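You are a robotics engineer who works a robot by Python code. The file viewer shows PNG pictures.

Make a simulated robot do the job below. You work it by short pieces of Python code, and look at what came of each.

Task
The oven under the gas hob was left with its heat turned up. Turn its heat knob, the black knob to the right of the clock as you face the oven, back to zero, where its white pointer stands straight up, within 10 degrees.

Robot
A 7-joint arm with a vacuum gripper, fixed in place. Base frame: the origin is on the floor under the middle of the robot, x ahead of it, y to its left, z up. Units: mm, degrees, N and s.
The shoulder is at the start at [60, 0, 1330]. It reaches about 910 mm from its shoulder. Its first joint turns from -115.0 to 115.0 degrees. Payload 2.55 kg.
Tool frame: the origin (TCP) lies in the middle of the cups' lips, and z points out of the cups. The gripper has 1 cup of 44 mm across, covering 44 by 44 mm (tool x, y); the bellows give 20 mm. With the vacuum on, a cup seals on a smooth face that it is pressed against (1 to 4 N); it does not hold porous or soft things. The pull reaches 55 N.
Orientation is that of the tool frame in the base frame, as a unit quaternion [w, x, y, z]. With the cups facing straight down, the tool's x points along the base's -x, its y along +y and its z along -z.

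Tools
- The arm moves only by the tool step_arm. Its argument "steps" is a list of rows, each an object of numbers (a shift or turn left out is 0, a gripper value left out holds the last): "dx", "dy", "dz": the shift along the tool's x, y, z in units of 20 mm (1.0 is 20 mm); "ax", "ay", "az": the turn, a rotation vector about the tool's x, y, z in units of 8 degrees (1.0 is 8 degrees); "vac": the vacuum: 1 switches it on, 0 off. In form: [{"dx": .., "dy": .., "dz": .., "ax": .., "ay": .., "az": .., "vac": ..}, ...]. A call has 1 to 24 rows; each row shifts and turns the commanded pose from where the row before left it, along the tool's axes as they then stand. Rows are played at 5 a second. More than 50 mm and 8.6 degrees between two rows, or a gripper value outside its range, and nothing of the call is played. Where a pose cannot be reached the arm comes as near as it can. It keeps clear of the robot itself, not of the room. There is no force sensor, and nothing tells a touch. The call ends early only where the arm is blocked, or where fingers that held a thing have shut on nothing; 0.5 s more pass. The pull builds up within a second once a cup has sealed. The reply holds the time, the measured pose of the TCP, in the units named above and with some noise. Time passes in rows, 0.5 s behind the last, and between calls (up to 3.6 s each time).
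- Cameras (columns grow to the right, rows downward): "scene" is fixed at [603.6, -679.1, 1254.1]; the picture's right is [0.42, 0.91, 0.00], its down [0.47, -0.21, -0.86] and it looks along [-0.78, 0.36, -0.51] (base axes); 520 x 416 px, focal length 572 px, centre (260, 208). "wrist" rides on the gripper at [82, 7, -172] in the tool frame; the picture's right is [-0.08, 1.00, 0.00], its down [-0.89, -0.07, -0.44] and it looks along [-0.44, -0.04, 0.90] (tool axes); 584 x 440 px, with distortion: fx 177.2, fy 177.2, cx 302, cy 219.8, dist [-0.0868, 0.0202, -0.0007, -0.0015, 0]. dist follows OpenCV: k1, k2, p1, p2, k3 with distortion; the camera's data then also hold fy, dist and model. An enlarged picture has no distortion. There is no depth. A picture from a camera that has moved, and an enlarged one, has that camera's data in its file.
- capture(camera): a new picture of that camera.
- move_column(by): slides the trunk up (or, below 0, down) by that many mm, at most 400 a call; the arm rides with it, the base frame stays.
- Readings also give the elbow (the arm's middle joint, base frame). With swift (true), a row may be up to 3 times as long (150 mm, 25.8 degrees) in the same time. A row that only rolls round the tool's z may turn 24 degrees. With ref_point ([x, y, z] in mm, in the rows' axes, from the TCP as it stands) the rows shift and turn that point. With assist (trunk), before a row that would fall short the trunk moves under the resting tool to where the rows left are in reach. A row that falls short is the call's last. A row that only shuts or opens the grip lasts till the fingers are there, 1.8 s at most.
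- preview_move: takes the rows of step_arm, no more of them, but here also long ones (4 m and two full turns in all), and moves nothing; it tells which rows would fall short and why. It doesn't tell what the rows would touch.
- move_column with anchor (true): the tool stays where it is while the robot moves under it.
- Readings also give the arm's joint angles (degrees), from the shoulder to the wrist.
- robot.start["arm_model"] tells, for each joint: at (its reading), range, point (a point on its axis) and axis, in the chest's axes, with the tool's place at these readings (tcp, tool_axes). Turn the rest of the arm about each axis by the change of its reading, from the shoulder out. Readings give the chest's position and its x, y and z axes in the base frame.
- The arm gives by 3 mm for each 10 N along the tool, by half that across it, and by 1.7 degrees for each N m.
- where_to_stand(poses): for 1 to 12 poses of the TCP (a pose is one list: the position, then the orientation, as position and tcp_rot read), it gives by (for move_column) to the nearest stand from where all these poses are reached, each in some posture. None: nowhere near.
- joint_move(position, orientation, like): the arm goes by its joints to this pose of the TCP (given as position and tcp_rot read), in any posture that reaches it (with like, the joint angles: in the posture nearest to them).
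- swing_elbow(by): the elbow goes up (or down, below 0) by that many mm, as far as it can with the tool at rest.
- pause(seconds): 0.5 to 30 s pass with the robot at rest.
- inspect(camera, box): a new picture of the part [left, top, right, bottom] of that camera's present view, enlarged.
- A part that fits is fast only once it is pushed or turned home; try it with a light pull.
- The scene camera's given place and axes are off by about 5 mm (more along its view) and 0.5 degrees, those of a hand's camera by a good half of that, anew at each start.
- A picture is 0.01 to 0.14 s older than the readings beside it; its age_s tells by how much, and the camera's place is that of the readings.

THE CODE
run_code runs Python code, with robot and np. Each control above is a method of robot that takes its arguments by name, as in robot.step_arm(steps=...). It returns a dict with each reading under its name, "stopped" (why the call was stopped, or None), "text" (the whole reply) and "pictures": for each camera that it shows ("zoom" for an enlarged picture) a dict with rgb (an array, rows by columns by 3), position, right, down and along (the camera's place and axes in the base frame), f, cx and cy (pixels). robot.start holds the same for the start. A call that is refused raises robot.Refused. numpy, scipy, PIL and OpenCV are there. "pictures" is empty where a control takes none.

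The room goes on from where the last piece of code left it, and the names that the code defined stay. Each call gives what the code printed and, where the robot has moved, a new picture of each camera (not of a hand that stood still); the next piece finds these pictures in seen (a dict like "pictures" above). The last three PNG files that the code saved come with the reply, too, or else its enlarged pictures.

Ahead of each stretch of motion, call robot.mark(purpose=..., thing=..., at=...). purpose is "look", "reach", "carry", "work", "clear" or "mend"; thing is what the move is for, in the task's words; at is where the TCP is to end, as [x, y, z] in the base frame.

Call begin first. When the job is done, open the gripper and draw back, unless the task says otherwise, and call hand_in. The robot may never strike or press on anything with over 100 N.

Request:
begin()

```text
The code runs in /workdir/runs/start0.
t: 0.0
position: [96.6, -397.8, 992.9]
tcp_rot: [0.0, -0.002, 1.0, -0.001]
joint angles: [90.2, 22.8, 35.6, 92.8, 3.4, 28.7, -93.3]
elbow: [58.7, -212.0, 1526.4]
trunk travel left (down, up): [-882.0, 108.0]
chest position: [40.8, 0.7, 1332.1]
chest axes: [[0.9995, 0.0003, -0.0306], [-0.0003, 1.0, 0.0009], [0.0306, -0.0009, 0.9995]]
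at 0 s; pictures: scene, wrist
```

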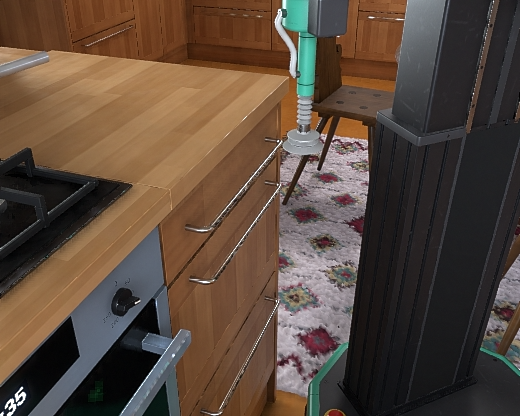

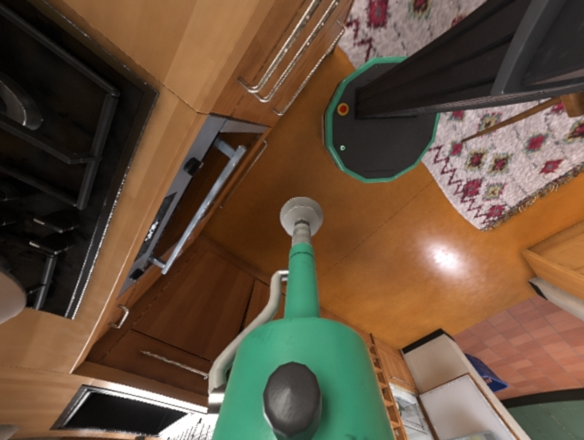

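```python
s=robot.start
print({k:v for k,v in s.items() if k not in('pictures',)})
for k,p in s['pictures'].items(): print(k,{a:b for a,b in p.items() if a!='rgb'})
from PIL import Image
z1=robot.inspect(camera='scene',box=[85,265,165,335]); print(z1['text'])
z2=robot.inspect(camera='wrist',box=[110,100,290,300]); print(z2['text'])
z3=robot.inspect(camera='wrist',box=[165,135,225,195]); print(z3['text'])
```

```text
{'stopped': None, 'text': 't: 0.0\nposition: [96.6, -397.8, 992.9]\ntcp_rot: [0.0, -0.002, 1.0, -0.001]\njoint angles: [90.2, 22.8, 35.6, 92.8, 3.4, 28.7, -93.3]\nelbow: [58.7, -212.0, 1526.4]\ntrunk travel left (down, up): [-882.0, 108.0]\nchest position: [40.8, 0.7, 1332.1]\nchest axes: [[0.9995, 0.0003, -0.0306], [-0.0003, 1.0, 0.0009], [0.0306, -0.0009, 0.9995]]', 't': 0.0, 'position': [96.6, -397.8, 992.9], 'tcp_rot': [0.0, -0.002, 1.0, -0.001], 'joint angles': [90.2, 22.8, 35.6, 92.8, 3.4, 28.7, -93.3], 'elbow': [58.7, -212.0, 1526.4], 'trunk travel left (down, up)': [-882.0, 108.0], 'chest position': [40.8, 0.7, 1332.1], 'chest axes': [[0.9995, 0.0003, -0.0306], [-0.0003, 1.0, 0.0009], [0.0306, -0.0009, 0.9995]], 'arm_model': {'at': [90.24, 22.81, 35.55, 92.83, 3.35, 28.67, -93.28], 'range': [[-112.0, 112.0], [-18.0, 155.0], [-26.0, 95.0], [2.0, 147.0], [-164.0, 164.0], [-115.0, 55.0], [-172.0, 172.0]], 'point': [[22.4, 1.1, -101.7], [19.3, 1.2, -1.8], [14.6, -59.5, 142.8], [12.4, -211.8, 194.7], [14.2, -291.9, 123.4], [19.6, -395.7, -64.9], [23.7, -396.0, -134.8]], 'axis': [[0.0306, -0.0009, -0.9995], [0.9995, -0.0042, 0.0306], [0.9995, -0.0042, 0.0306], [0.9995, -0.0042, 0.0306], [0.0248, -0.4827, -0.8754], [0.9967, -0.0554, 0.0588], [0.0587, -0.0042, -0.9983]], 'slides': [False, False, False, False, False, False, False], 'tcp': [35.6, -396.9, -337.4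], 'tool_axes': [[-0.9983, -0.0019, -0.0587], [-0.0016, 1.0, -0.0043], [0.0587, -0.0042, -0.9983]]}}
scene {'position': array([ 603.6, -679.1, 1254.1]), 'right': array([0.4169, 0.909 , 0.    ]), 'down': array([ 0.4663, -0.2139, -0.8584]), 'along': array([-0.7802,  0.3578, -0.5131]), 'f': 571.5, 'cx': 260.0, 'cy': 208.0, 'age_s': 0.101}
wrist {'position': array([  14.7, -391.3, 1166. ]), 'right': array([ 0.0755,  0.9971, -0.0036]), 'down': array([ 0.8944, -0.066 ,  0.4424]), 'along': array([ 0.4408, -0.0366, -0.8969]), 'f': 177.2, 'cx': 302.0, 'cy': 219.8, 'fy': 177.2, 'dist': array([-0.0868,  0.0202, -0.0007, -0.0015,  0.    ]), 'model': 'radial', 'age_s': 0.045}
5.94 times; it has an f, cx and cy of its own
2.02 times; it has an f, cx and cy of its own
6.82 times; it has an f, cx and cy of its own
at 0 s; pictures: 002_zoom.png, 003_zoom.png, 004_zoom.png
```

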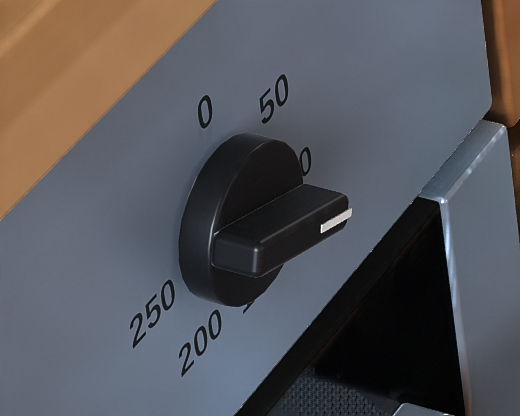

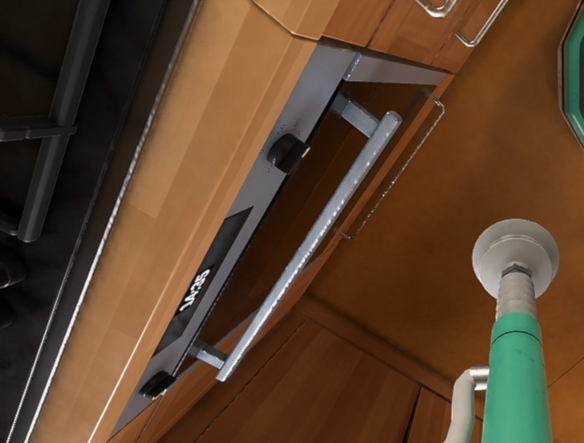

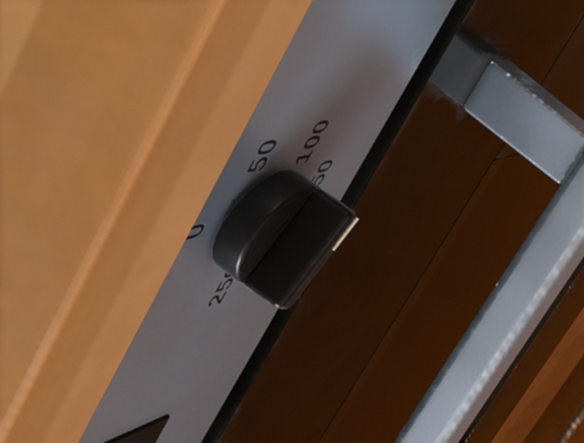

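```python
import cv2
Z1=z1['pictures']['zoom'];Z2=z2['pictures']['zoom'];Z3=z3['pictures']['zoom']
for Z in (Z1,Z2,Z3): print({a:b for a,b in Z.items() if a!='rgb'},Z['rgb'].shape)
def ray(P,u,v):
    if 'dist' in P and P.get('dist') is not None and np.any(P['dist']):
        K=np.array([[P['f'],0,P['cx']],[0,P.get('fy',P['f']),P['cy']],[0,0,1]])
        x,y=cv2.undistortPointsIter(np.array([[[u,v]]],float),K,np.array(P['dist']),None,None,(3,100,1e-9))[0,0]
    else:
        x=(u-P['cx'])/P['f'];y=(v-P['cy'])/P['f']
    d=x*np.array(P['right'])+y*np.array(P['down'])+np.array(P['along'])
    return np.array(P['position'],float),d/np.linalg.norm(d)
def tri(*rs):
    A=np.zeros((3,3));b=np.zeros(3)
    for o,d in rs:
        M=np.eye(3)-np.outer(d,d);A+=M;b+=M@o
    p=np.linalg.solve(A,b)
    return p,[round(float(np.linalg.norm(np.cross(p-o,d))),1) for o,d in rs]
def proj(P,p):
    q=np.array(p)-P['position']
    x,y,z=q@P['right'],q@P['down'],q@P['along']
    return np.array([P['cx']+P['f']*x/z,P['cy']+P['f']*y/z])
print('0',tri(ray(Z1,205,111),ray(Z3,195,232)))
print('50',tri(ray(Z1,274,98),ray(Z3,262,157)))
print('ptr out',tri(ray(Z1,351,213),ray(Z3,357,219)))
print('ptr in',tri(ray(Z1,322,229),ray(Z3,335,250)))
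print('door corner',tri(ray(Z1,484,121),ray(Z2,355,53)))
z4=robot.inspect(camera='scene',box=[0,200,260,416]);Z4=z4['pictures']['zoom']
def save(P,name,sc=2,box=None):
    im=Image.fromarray(P['rgb'])
    if box: im=im.crop(box)
    im.resize((int(im.width*sc),int(im.height*sc)),Image.LANCZOS).save(name)
save(Z4,'a.png');save(Z1,'b.png');save(Z2,'c.png')
```

```text
{'position': array([ 603.6, -679.1, 1254.1]), 'right': array([0.4169, 0.909 , 0.    ]), 'down': array([ 0.4663, -0.2139, -0.8584]), 'along': array([-0.7802,  0.3578, -0.5131]), 'f': 3396.2, 'cx': 1062.3, 'cy': -338.7, 'age_s': 0.101} (416, 520, 3)
{'position': array([  14.7, -391.3, 1166. ]), 'right': array([ 0.0755,  0.9971, -0.0036]), 'down': array([ 0.8944, -0.066 ,  0.4424]), 'along': array([ 0.4408, -0.0366, -0.8969]), 'f': 358.3, 'cx': 516.3, 'cy': 264.9, 'age_s': 0.045} (443, 584, 3)
{'position': array([  14.7, -391.3, 1166. ]), 'right': array([ 0.0755,  0.9971, -0.0036]), 'down': array([ 0.8944, -0.066 ,  0.4424]), 'along': array([ 0.4408, -0.0366, -0.8969]), 'f': 1208.2, 'cx': 1054.7, 'cy': 614.1, 'age_s': 0.045} (443, 584, 3)
0 (array([  49.98275926, -616.12281198,  837.2042689 ]), [5.3, 5.3])
50 (array([  34.05940688, -600.334218  ,  823.74545073]), [5.3, 5.3])
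ptr out (array([  53.30194318, -591.39561503,  804.63971625]), [5.2, 5.2])
ptr in (array([  60.64937672, -598.52787699,  808.54491287]), [4.9, 4.9])
door corner (array([ -26.01053998, -544.83306141,  755.20766767]), [5.3, 5.3])
at 0 s; pictures: a.png, b.png, c.png
```

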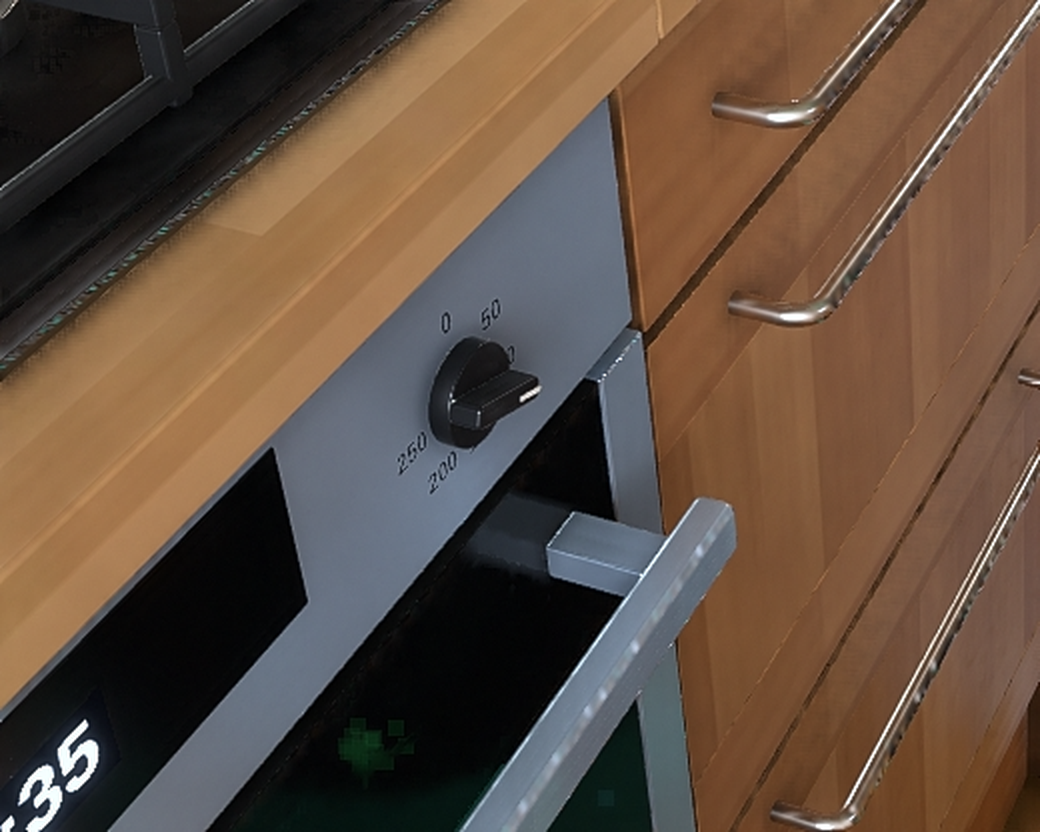

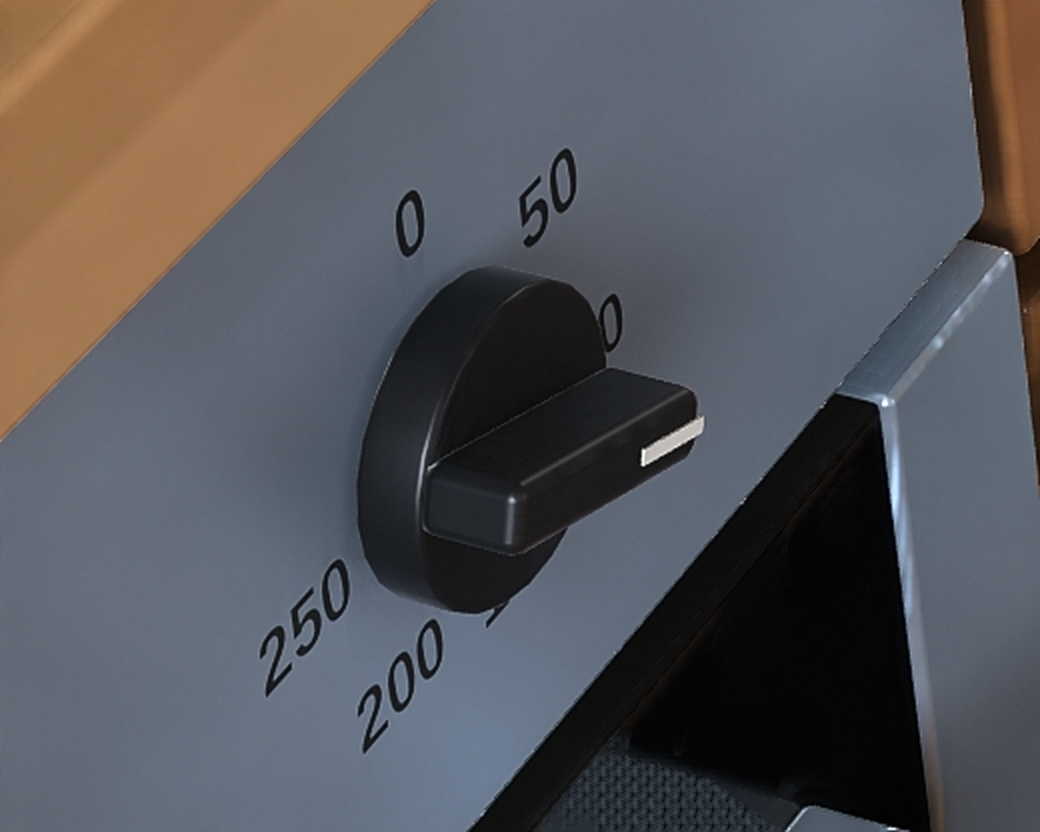

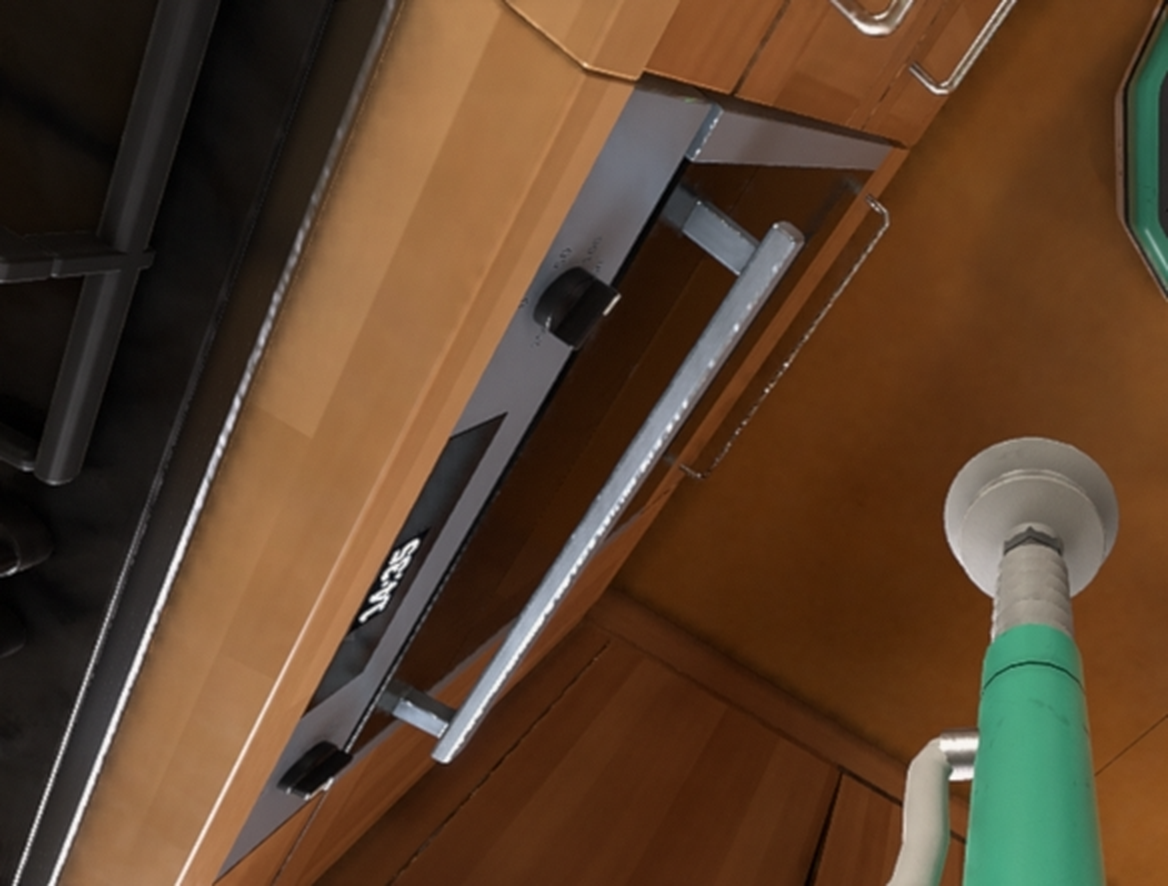

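```python
def hdir(P,a,b):
    n=np.cross(ray(P,*a)[1],ray(P,*b)[1]);d=np.cross(n,[0,0,1]);d/=np.linalg.norm(d)
    if d[0]>0:d=-d
    return d.round(4),np.degrees(np.arctan2(d[1],d[0])).round(2)
print(hdir(Z2,(638/2,83/2),(218/2,880/2)))
print(hdir(Z2,(803/2,240/2),(448/2,762/2)))
print(hdir(Z4,(608/2,97/2),(0,721/2)))
print(hdir(Z4,(585/2,378/2),(207/2,831/2)))
print(hdir(Z1,(435/2,0),(0,440/2)))
S0=s['pictures']['scene'];W0=s['pictures']['wrist']
print(proj(S0,s['position']))
z5=robot.inspect(camera='scene',box=[260,85,350,165]);Z5=z5['pictures']['zoom']
print(proj(Z5,s['position']),Z5['f'],np.linalg.norm(Z5['position']-s['position']))
z6=robot.inspect(camera='wrist',box=[262,185,342,265]);Z6=z6['pictures']['zoom']
print(proj(Z6,s['position']),Z6['f'])
z7=robot.inspect(camera='scene',box=[220,0,420,170]);Z7=z7['pictures']['zoom']
save(Z5,'a.png');save(Z6,'b.png');save(Z7,'c.png')
```

```text
(array([-0.7055,  0.7087,  0.    ]), np.float64(134.87))
(array([-0.7011,  0.713 ,  0.    ]), np.float64(134.52))
(array([-0.7068,  0.7074,  0.    ]), np.float64(134.97))
(array([-0.7024,  0.7118,  0.    ]), np.float64(134.62))
(array([-0.7026,  0.7116,  0.    ]), np.float64(134.64))
[300.20190604 142.37418384]
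[235.04287695 298.35723903] 2971.7 635.9277710558016
[293.34995387 177.30280753] 971.3
at 0 s; pictures: a.png, b.png, c.png
```

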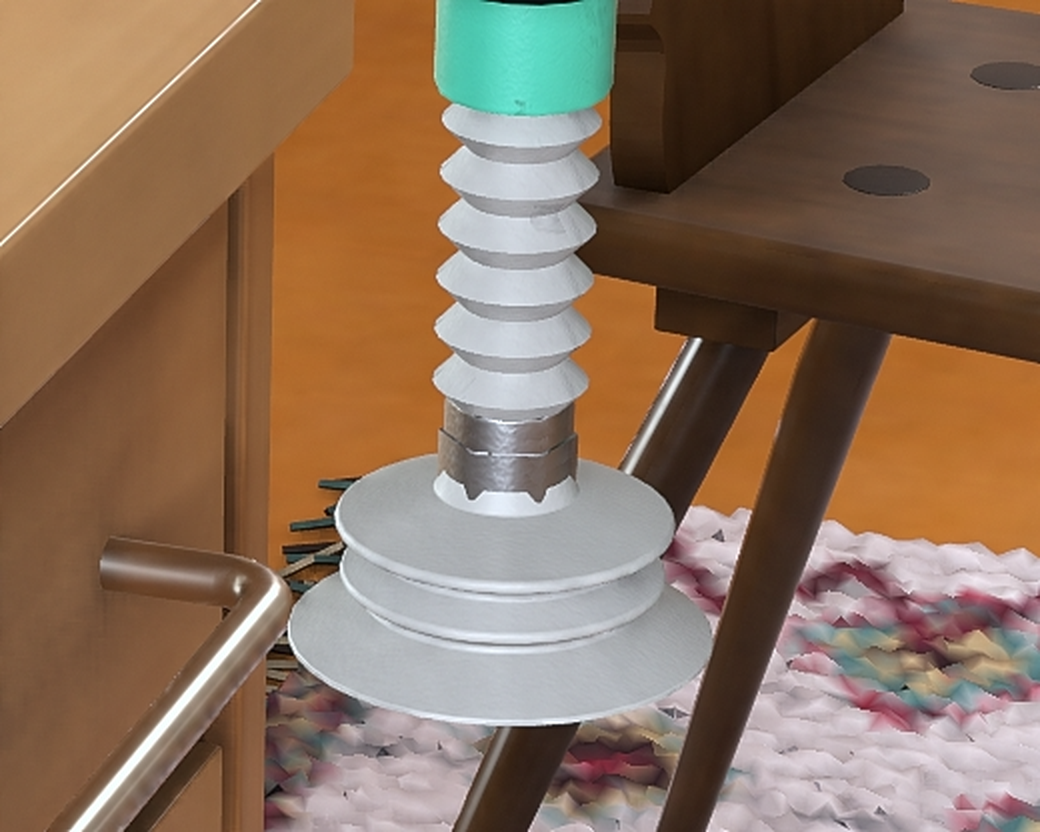

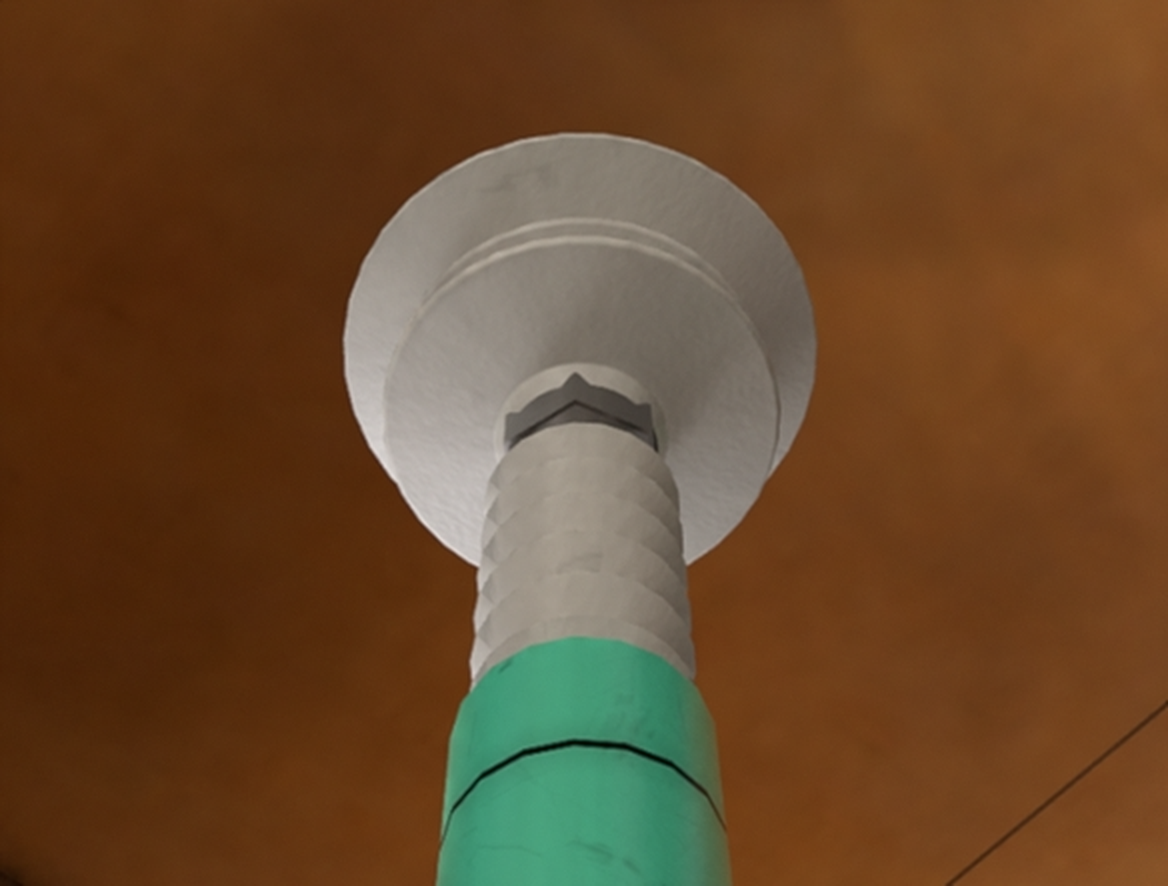

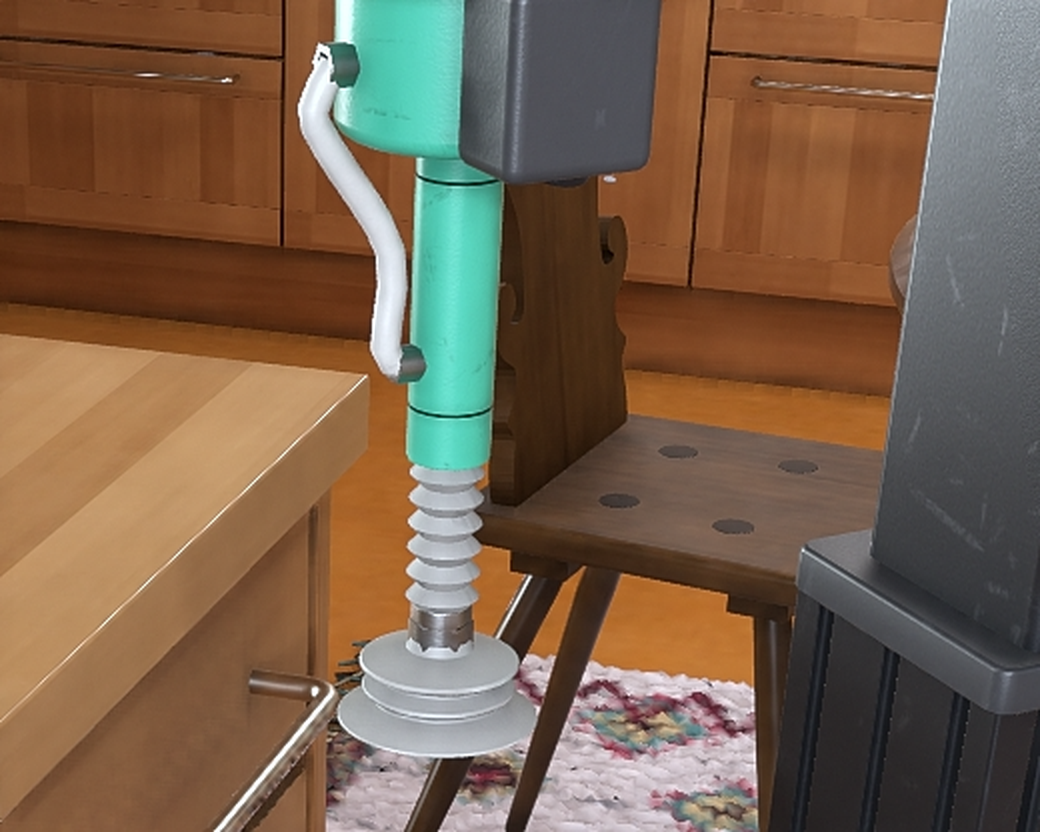

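```python
from scipy.spatial.transform import Rotation as Rot
from scipy.optimize import least_squares
ang=np.radians(134.7);U=np.array([np.cos(ang),np.sin(ang),0]);UP=np.array([0,0,1.]);N=np.cross(U,UP)
print(U,N)
def corr(P,dx,dy):
    Q=dict(P);Q['cx']=P['cx']+dx*P['f'];Q['cy']=P['cy']+dy*P['f'];return Q
cs=lambda P:corr(P,15.5/2971.7,15.5/2971.7)
cw=lambda P:corr(P,-3/971.3,1/971.3)
B=np.array([U,UP,N])
pairs={'0':((205,111),(195,232)),'50':((274,98),(262,157)),'po':((351,213),(357,219)),'pi':((322,229),(335,250)),'barUL':((258,243),(287,309)),'barUR':((346,195),(354,210)),'barbaseUR':((303,184),(313,185)),'barbaseUL':((216,234),(245,283))}
for k,(a,b) in pairs.items():
    p,e=tri(ray(cs(Z1),*a),ray(cw(Z3),*b));print(k,p.round(1),(B@p).round(1),e)
pairs={'clockTR':((273/2,447/2),None),'clockBR':((307/2,602/2),(507/2,414/2)),'handle end':((697/2,498/2),(778/2,222/2)),'handle end2':((730/2,503/2),(797/2,229/2)),'counter joint bottom':((661/2,38/2),(638/2,79/2)),'post':((573/2,512/2),(700/2,200/2))}
for k,(a,b) in pairs.items():
    if b is None: continue
    p,e=tri(ray(cs(Z4),*a),ray(cw(Z2),*b));print(k,p.round(1),(B@p).round(1),e)
```

```text
[-0.7033947   0.71079947  0.        ] [ 0.71079947  0.7033947  -0.        ]
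0 [  48.4 -616.6  839.1] [-472.3  839.1 -399.3] [2.6, 2.6]
50 [  32.5 -600.8  825.9] [-449.9  825.9 -399.5] [2.5, 2.5]
po [  51.6 -591.8  806.8] [-457.   806.8 -379.5] [2.4, 2.4]
pi [  59.  -598.9  810.7] [-467.2  810.7 -379.3] [2.2, 2.2]
barUL [  72.1 -612.5  821.5] [-486.1  821.5 -379.6] [1.3, 1.3]
barUR [  48.7 -591.3  808.9] [-454.6  808.9 -381.3] [1.8, 1.8]
barbaseUR [  41.6 -599.1  809.7] [-455.2  809.7 -391.8] [2.7, 2.7]
barbaseUL [  64.7 -620.3  821.5] [-486.4  821.5 -390.3] [2.6, 2.6]
clockBR [ 106.7 -673.9  799.8] [-554.   799.8 -398.1] [2.9, 2.9]
handle end [  27.1 -538.2  719.2] [-401.6  719.2 -359.2] [1.0, 1.0]
handle end2 [  31.9 -528.2  717.2] [-397.9  717.2 -348.9] [1.5, 1.5]
counter joint bottom [ -24.8 -523.   876.3] [-354.3  876.3 -385.5] [1.9, 1.9]
post [  12.8 -579.8  717.1] [-421.2  717.1 -398.7] [1.8, 1.8]
at 0 s; pictures: none, as the robot has not moved
```

```python
def q2R(q): return Rot.from_quat([q[1],q[2],q[3],q[0]]).as_matrix()
def R2q(R):
    x,y,z,w=Rot.from_matrix(R).as_quat();return [float(w),float(x),float(y),float(z)]
def toolR(cw_deg):
    a=np.radians(cw_deg);x=np.cos(a)*UP+np.sin(a)*U;z=-N
    return np.column_stack([x,np.cross(z,x),z])
W=lambda u,z,n:B.T@np.array([u,z,n],float)
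def rows_from(p,R,poses):
    out=[]
    for p2,R2 in poses:
        d=R.T@(p2-p)/20;a=np.degrees(Rot.from_matrix(R.T@R2).as_rotvec())/8
        out.append(dict(dx=float(d[0]),dy=float(d[1]),dz=float(d[2]),ax=float(a[0]),ay=float(a[1]),az=float(a[2])))
        p,R=p2,R2
    return out
def interp(p,R,p2,R2,n):
    rv=Rot.from_matrix(R.T@R2).as_rotvec()
    return [(p+(p2-p)*t,R@Rot.from_rotvec(rv*t).as_matrix()) for t in np.arange(1,n+1)/n]
p0=np.array(s['position']);R0=q2R(s['tcp_rot'])
poses=[list(map(float,W(-472,811,n)))+R2q(toolR(a)) for n,a in[(-320,45),(-400,45),(-400,-10),(-400,-70),(-300,-70)]]
print(robot.where_to_stand(poses=poses)['text'])
print(robot.preview_move(steps=rows_from(p0,R0,interp(p0,R0,W(-472,811,-320),toolR(45),12)))['text'])
AM=s['arm_model']
def fk(q,chest,axes):
    R=np.eye(3);t=np.zeros(3);pts=[]
    for i in range(7):
        a=np.array(AM['axis'][i]);a=a/np.linalg.norm(a);c=np.array(AM['point'][i])
        pts.append(R@c+t)
        Ri=Rot.from_rotvec(a*np.radians(q[i]-AM['at'][i])).as_matrix()
        t=t+R@(c-Ri@c);R=R@Ri
    C=np.array(axes).T
    return chest+C@(R@np.array(AM['tcp'])+t),C@R@np.array(AM['tool_axes']).T,[chest+C@x for x in pts]
ch=np.array(s['chest position']);ax=s['chest axes']
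print(fk(AM['at'],ch,ax)[:2])
lo,hi=np.array(AM['range']).T
def ik(p,R,q0,dz):
    def f(q):
        a,b,_=fk(q,ch+[0,0,dz],ax)
        return np.r_[a-p,300*Rot.from_matrix(R.T@b).as_rotvec(),0.02*(q-q0)]
    r=least_squares(f,np.clip(q0,lo+.01,hi-.01),bounds=(lo,hi));return r.x,np.linalg.norm(r.fun[:6])
for dz in(-180,-280,-380):
    q=np.array(AM['at']);print(dz)
    ps=p0+[0,0,dz]
    for p,R in interp(ps,R0,W(-472,811,-320),toolR(45),8)+[(W(-472,811,-400),toolR(45)),(W(-472,811,-400),toolR(-70))]:
        q,e=ik(p,R,q,dz);print(q.round(0),round(e,1))
```

```text
by: -300.0
would fall short: row 8, 9, 10, 11, 12 (row 8: joint 6 at its end (1 is at the shoulder); short by 6.0 mm and 3.0 degrees; the last pose is in reach with the trunk moved by -150.0 mm; with assist the robot looks for a place from which the rows are in reach)
(array([  66.17683, -395.88566,  993.42213]), array([[-0.9995965 , -0.00203078,  0.02812393],
       [-0.00214666,  1.00000339, -0.00328392],
       [-0.02812438, -0.00334889, -0.99960085]]))
-180
[ 79.  18.  44.  88. -23.  24. -58.] 0.0
[ 73.  13.  58.  79. -48.  27. -30.] 0.0
[ 67.  12.  68.  70. -66.  34. -10.] 0.0
[ 63.  17.  72.  62. -77.  44.   3.] 0.0
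[ 59.  27.  73.  53. -85.  54.  12.] 0.0
[ 62.  25.  95.  26. -90.  55.   8.] 40.9
[ 65.  34.  95.  15. -98.  55.   8.] 82.3
[  68.   44.   95.    2. -106.   55.    7.] 120.7
[  74.   54.   83.    2. -112.   55.    8.] 92.9
[  74.   54.   83.    2. -112.   55. -107.] 92.9
-280
[ 79.  17.  43.  90. -22.  26. -59.] 0.0
[ 73.  11.  54.  84. -45.  28. -33.] 0.0
[ 67.   8.  62.  77. -63.  35. -14.] 0.0
[ 63.  11.  66.  71. -74.  45.  -1.] 0.0
[ 59.  16.  68.  64. -82.  54.   7.] 0.0
[ 62.  11.  84.  51. -90.  55.   7.] 40.9
[ 65.  10.  95.  37. -97.  55.   5.] 80.0
[  68.   16.   95.   28. -105.   55.    5.] 118.3
[  74.   35.   95.    2. -109.   55.   -0.] 81.9
[  74.   35.   95.    2. -109.   55. -115.] 81.9
-380
[ 79.  16.  41.  91. -21.  27. -60.] 0.0
[ 73.   9.  49.  88. -43.  30. -36.] 0.0
[ 67.   5.  56.  83. -59.  37. -19.] 0.0
[ 63.   6.  59.  79. -70.  46.  -7.] 0.0
[ 59.  11.  57.  78. -80.  55.   3.] 0.0
[ 62.   9.  59.  78. -90.  55.   7.] 40.9
[ 65.  -9.  95.  48. -95.  55.  -2.] 76.1
[  67.   -7.   95.   44. -104.   55.   -1.] 108.8
[  74.   11.   95.   21. -107.   55.   -5.] 75.5
[  74.   11.   95.   21. -107.   55. -120.] 75.5
at 0 s; pictures: scene, wrist
```

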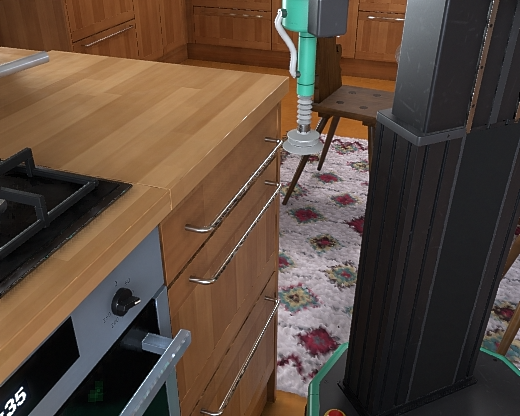

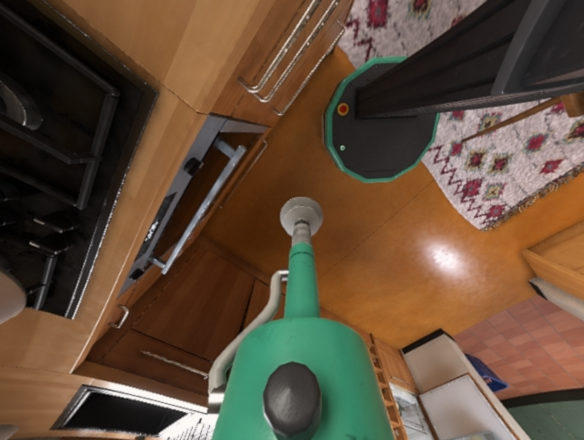

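```python
for dz in(-150,-200,-250,-300):
    q=np.array([65,25,45,70,70,-80,-20.]);print(dz)
    for p,R in [(W(-472,811,-270),toolR(195)),(W(-472,811,-330),toolR(195)),(W(-472,811,-400),toolR(195)),(W(-472,811,-400),toolR(80))]:
        q,e=ik(p,R,q,dz);print(q.round(0),round(e,1),[(B@x).round(0).tolist() for x in fk(q,ch+[0,0,dz],ax)[2][3:6]])
from PIL import ImageDraw
def overlay(P,name,lines,sc=2):
    im=Image.fromarray(P['rgb']);im=im.resize((im.width*sc,im.height*sc),Image.LANCZOS);d=ImageDraw.Draw(im)
    for pts,c in lines:
        d.line([tuple((proj(P,x))*sc) for x in pts],fill=c,width=1)
    im.save(name)
def circ(c,a,b,r): return [c+r*(np.cos(t)*a+np.sin(t)*b) for t in np.linspace(0,2*np.pi,49)]
pm,Rm,_=fk(AM['at'],ch,ax)
overlay(Z7,'a.png',[([p0,p0-170*R0[:,2]],'red'),(circ(p0,R0[:,0],R0[:,1],22),'red'),([pm,pm-170*Rm[:,2]],'blue'),(circ(pm,Rm[:,0],Rm[:,1],22),'blue')])
```

```text
-150
[ 51.  85.  34.  39.  85. -88.  -8.] 0.0 [[-317.0, 1089.0, 18.0], [-389.0, 1009.0, 11.0], [-472.0, 811.0, 3.0]]
[ 59.  87.  32.  37.  78. -85.  -9.] 0.0 [[-312.0, 1083.0, -19.0], [-384.0, 1006.0, -37.0], [-472.0, 811.0, -57.0]]
[ 67.  92.  27.  32.  71. -80. -13.] 0.0 [[-299.0, 1069.0, -59.0], [-374.0, 999.0, -88.0], [-472.0, 811.0, -127.0]]
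[  67.   95.   16.   43.   70.  -81. -125.] 0.0 [[-311.0, 1078.0, -63.0], [-383.0, 1003.0, -92.0], [-472.0, 811.0, -127.0]]
-200
[ 51.  71.  41.  46.  85. -88.  -7.] 0.0 [[-321.0, 1091.0, 17.0], [-391.0, 1010.0, 11.0], [-472.0, 811.0, 3.0]]
[ 59.  73.  39.  45.  78. -85.  -8.] 0.0 [[-316.0, 1086.0, -20.0], [-387.0, 1008.0, -37.0], [-472.0, 811.0, -57.0]]
[ 67.  77.  35.  40.  71. -80. -11.] 0.0 [[-306.0, 1074.0, -61.0], [-379.0, 1001.0, -90.0], [-472.0, 811.0, -127.0]]
[  67.   80.   24.   51.   70.  -81. -123.] 0.0 [[-318.0, 1083.0, -66.0], [-388.0, 1006.0, -94.0], [-472.0, 811.0, -127.0]]
-250
[ 51.  59.  45.  53.  85. -88.  -8.] 0.0 [[-317.0, 1089.0, 18.0], [-389.0, 1009.0, 11.0], [-472.0, 811.0, 3.0]]
[ 59.  60.  44.  51.  78. -85.  -9.] 0.0 [[-313.0, 1084.0, -20.0], [-385.0, 1007.0, -37.0], [-472.0, 811.0, -57.0]]
[ 67.  64.  41.  47.  71. -80. -11.] 0.0 [[-305.0, 1073.0, -61.0], [-378.0, 1001.0, -90.0], [-472.0, 811.0, -127.0]]
[  67.   68.   29.   58.   70.  -81. -124.] 0.0 [[-317.0, 1082.0, -66.0], [-387.0, 1006.0, -93.0], [-472.0, 811.0, -127.0]]
-300
[ 51.  48.  48.  60.  85. -88. -10.] 0.0 [[-308.0, 1084.0, 19.0], [-383.0, 1006.0, 11.0], [-472.0, 811.0, 3.0]]
[ 59.  49.  47.  58.  78. -84. -11.] 0.0 [[-305.0, 1079.0, -18.0], [-380.0, 1004.0, -35.0], [-472.0, 811.0, -57.0]]
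[ 67.  53.  44.  54.  71. -80. -13.] 0.0 [[-298.0, 1069.0, -58.0], [-374.0, 998.0, -88.0], [-472.0, 811.0, -127.0]]
[  67.   58.   32.   64.   70.  -80. -125.] 0.0 [[-311.0, 1078.0, -63.0], [-382.0, 1003.0, -92.0], [-472.0, 811.0, -127.0]]
at 0 s; pictures: a.png
```

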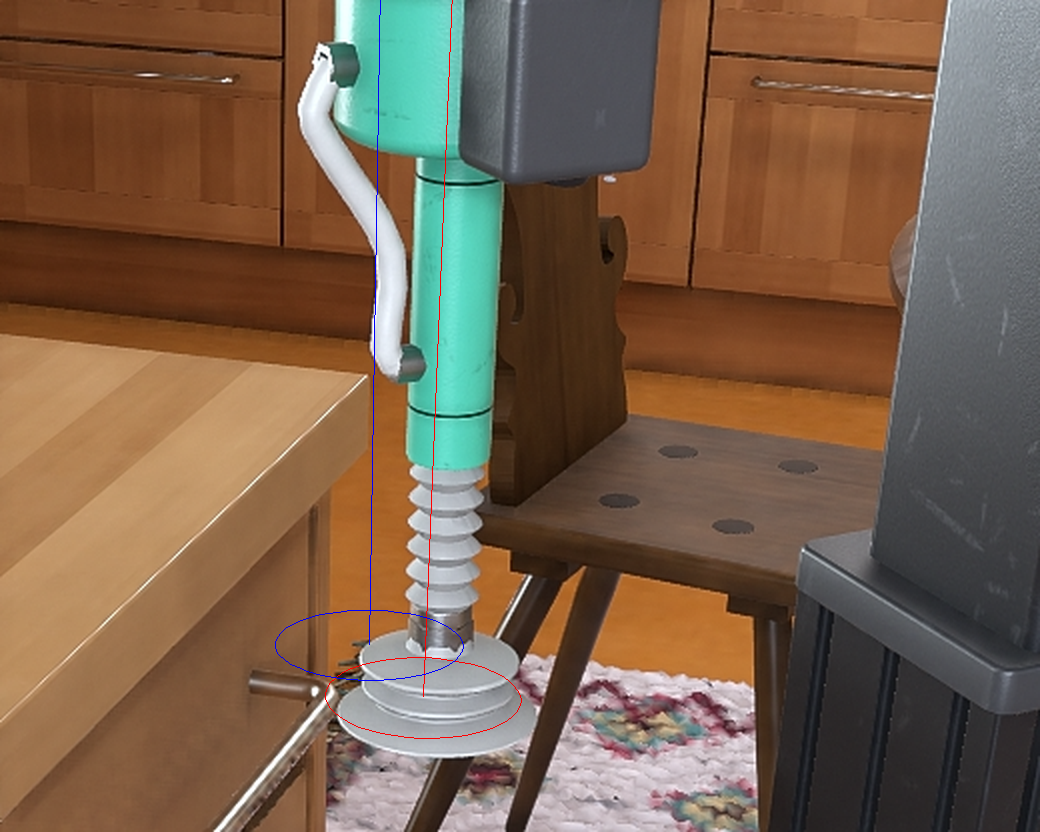

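```python
for dz in(180,200,230,260):
    poses=[list(map(float,W(-472,811+dz,n)))+R2q(toolR(a)) for n,a in[(-275,190),(-400,190),(-400,130),(-400,70),(-275,70)]]
    print(dz,robot.where_to_stand(poses=poses)['text'])
qg,e=ik(W(-472,811+220,-275),toolR(190),np.array([52,60,40,55,85,-88,-10.]),0);print(qg.round(1),e)
q0=np.array(AM['at'])
for t in np.linspace(0,1,11):
    p,R,pts=fk(q0+(qg-q0)*t,ch,ax);print((B@p).round(0),(B@(p+R@[82,7,-172])).round(0),pts[5].round(0))
```

```text
180 by: -200.0
200 by: -100.0
230 by: -100.0
260 by: -100.0
[ 51.4  67.   39.5  52.1  84.3 -87.8 -11.3] 0.0015491367592320683
[-328.  993. -231.] [-262. 1163. -288.] [  59. -395. 1266.]
[-400.  979. -247.] [-296. 1137. -272.] [  86. -406. 1246.]
[-462.  972. -264.] [-331. 1110. -254.] [ 115. -413. 1224.]
[-511.  971. -281.] [-365. 1083. -233.] [ 145. -416. 1202.]
[-546.  975. -297.] [-397. 1058. -211.] [ 174. -416. 1179.]
[-566.  981. -310.] [-427. 1033. -190.] [ 204. -411. 1155.]
[-571.  989. -318.] [-453. 1011. -170.] [ 233. -403. 1131.]
[-562.  998. -321.] [-474.  991. -151.] [ 260. -392. 1106.]
[-541. 1008. -315.] [-488.  975. -135.] [ 286. -377. 1081.]
[-510. 1019. -300.] [-495.  961. -119.] [ 310. -358. 1056.]
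[-472. 1031. -275.] [-493.  951. -103.] [ 331. -337. 1031.]
at 0 s; pictures: scene, wrist
```

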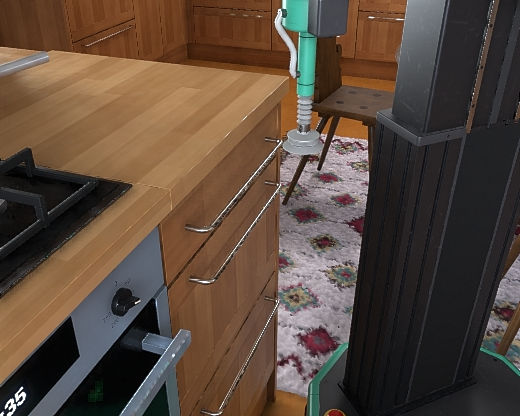

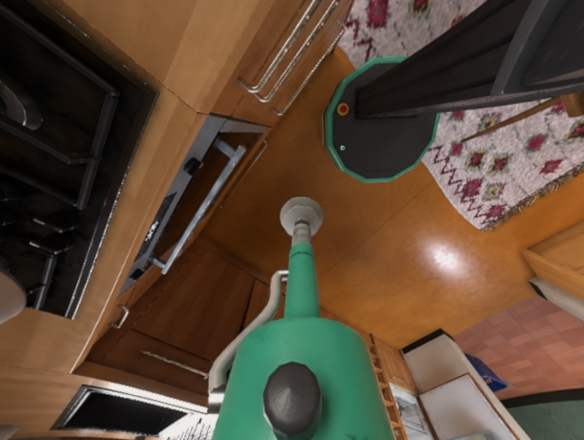

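```python
qg,e=ik(W(-472,811+300,-272),toolR(190),np.array([52,48,45,62,85,-88,-10.]),0);print(qg.round(1),e)
for t in np.linspace(0,1,11):
    p,R,pts=fk(q0+(qg-q0)*t,ch,ax);print((B@p).round(0),(B@(p+R@[82,7,-172])).round(0),pts[5].round(0))
poses=[list(map(float,W(-472,811+300,n)))+R2q(toolR(a)) for n,a in[(-272,190),(-400,190),(-400,130),(-400,70),(-275,70)]]
print(robot.where_to_stand(poses=poses)['text'])
save(robot.inspect(camera='scene',box=[0,20,120,116])['pictures']['zoom'],'a.png',1)
```

```text
[ 51.   49.2  44.7  62.2  84.8 -87.7 -13.7] 0.0004922561050501344
[-328.  993. -231.] [-262. 1163. -288.] [  59. -395. 1266.]
[-398.  985. -245.] [-294. 1143. -270.] [  86. -401. 1252.]
[-458.  986. -260.] [-326. 1124. -250.] [ 115. -405. 1238.]
[-506.  994. -276.] [-358. 1104. -228.] [ 143. -406. 1223.]
[-540. 1006. -291.] [-389. 1087. -206.] [ 172. -404. 1207.]
[-559. 1022. -304.] [-418. 1071. -185.] [ 201. -399. 1192.]
[-564. 1039. -313.] [-444. 1057. -166.] [ 230. -392. 1176.]
[-555. 1057. -316.] [-466. 1047. -148.] [ 257. -381. 1160.]
[-536. 1075. -311.] [-482. 1039. -131.] [ 284. -368. 1144.]
[-507. 1093. -296.] [-491. 1034. -116.] [ 309. -353. 1127.]
[-472. 1111. -272.] [-493. 1031. -100.] [ 333. -335. 1111.]
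by: 0.0
at 0 s; pictures: scene, wrist, a.png
```

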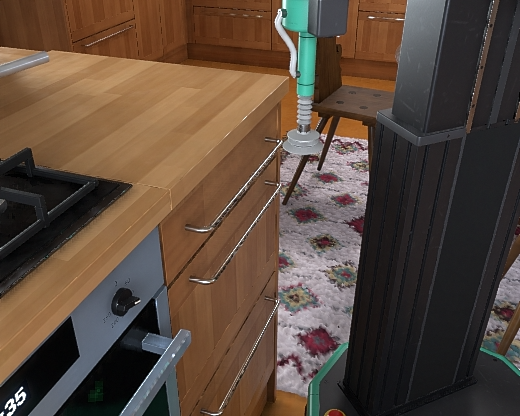

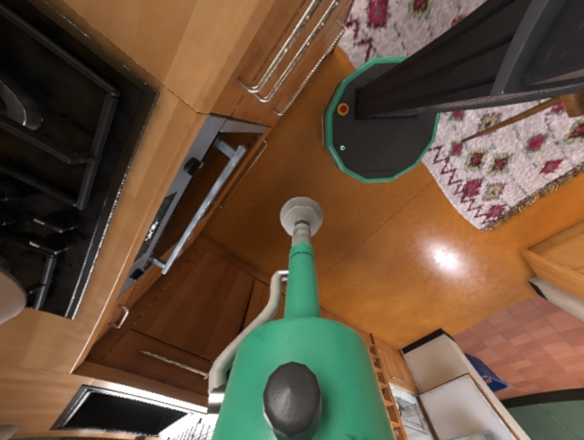

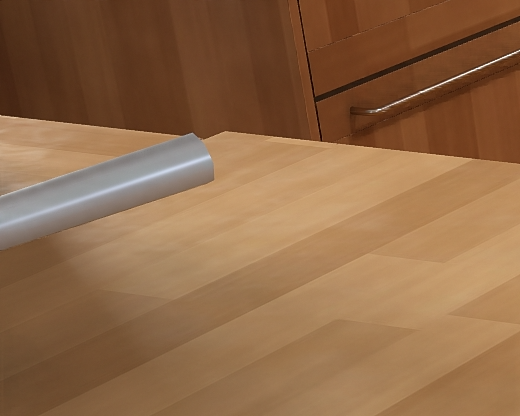

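```python
robot.mark(purpose='reach',thing='heat knob',at=[float(x) for x in W(-472,811,-379)])
r=robot.joint_move(position=[float(x) for x in W(-472,1111,-272)],orientation=R2q(toolR(190)),like=[float(x) for x in qg])
print(r['text']);print(B@r['position'], B@q2R(r['tcp_rot']))
```

```text
t: 4.6
position: [138.1, -526.5, 1111.0]
tcp_rot: [0.323, 0.675, 0.211, -0.629]
joint angles: [54.4, 43.4, 49.6, 65.8, 82.0, -85.6, -9.7]
elbow: [211.5, -214.4, 1400.5]
trunk travel left (down, up): [-882.0, 108.0]
chest position: [40.9, -2.2, 1331.5]
chest axes: [[0.9995, 0.0002, -0.0307], [-0.0001, 1.0, 0.0009], [0.0307, -0.0009, 0.9995]]
[-471.37473145 1111.         -272.17590369] [[-1.70592033e-01 -9.85337788e-01  2.79306821e-03]
 [-9.85341700e-01  1.70592211e-01 -1.75979586e-04]
 [-3.03076345e-04 -2.78214729e-03 -9.99996084e-01]]
at 5 s; pictures: scene, wrist
```

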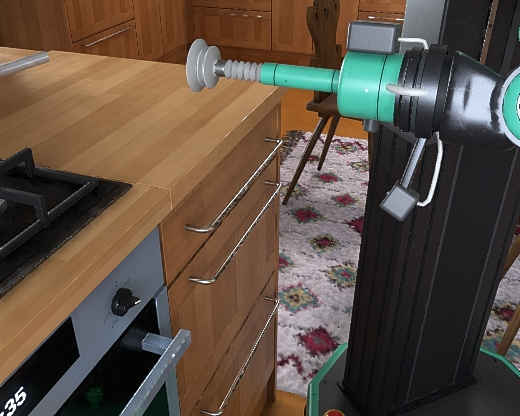

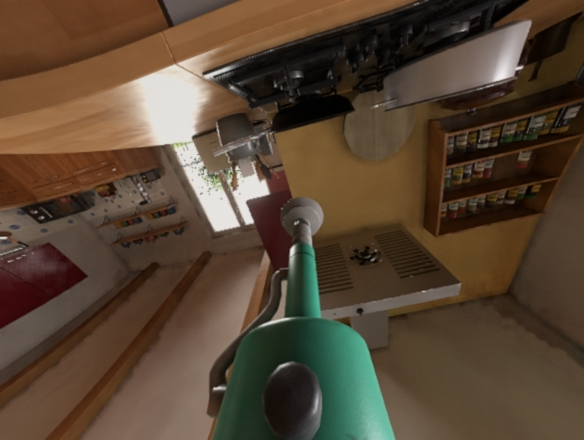

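```python
rA=r
ZA=robot.inspect(camera='scene',box=[160,28,250,100])['pictures']['zoom']
r=robot.move_column(by=-300);rB=r
print(r['text']);print(B@r['position'], B@q2R(r['tcp_rot']))
ZB=robot.inspect(camera='scene',box=[90,255,270,365])['pictures']['zoom']
WB=robot.inspect(camera='wrist',box=[250,155,354,235])['pictures']['zoom']
def cupl(r): 
    p=np.array(r['position']);R=q2R(r['tcp_rot']);return [([p,p-100*R[:,2]],'red'),(circ(p,R[:,0],R[:,1],22),'red')]
overlay(cs(ZA),'a.png',cupl(rA));overlay(cs(ZB),'b.png',cupl(rB));save(WB,'c.png')
```

```text
t: 12.3
position: [139.2, -527.1, 932.0]
tcp_rot: [0.325, 0.674, 0.212, -0.628]
joint angles: [53.9, 47.3, 48.8, 62.9, 82.4, -85.9, -9.5]
elbow: [214.9, -218.4, 1224.6]
out of reach, approached as far as the arm can: row 1
trunk travel left (down, up): [-720.0, 270.0]
chest position: [36.1, -0.4, 1169.6]
chest axes: [[0.9995, 0.0001, -0.0307], [-0.0001, 1.0, 0.0009], [0.0307, -0.0009, 0.9995]]
[-472.57494531  932.         -271.81606109] [[-1.71961907e-01 -9.85101271e-01 -2.14212334e-03]
 [-9.85103515e-01  1.71960582e-01  7.89608788e-04]
 [-4.09483846e-04  2.24599586e-03 -9.99997394e-01]]
at 12 s; pictures: scene, wrist, a.png, b.png, c.png
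```

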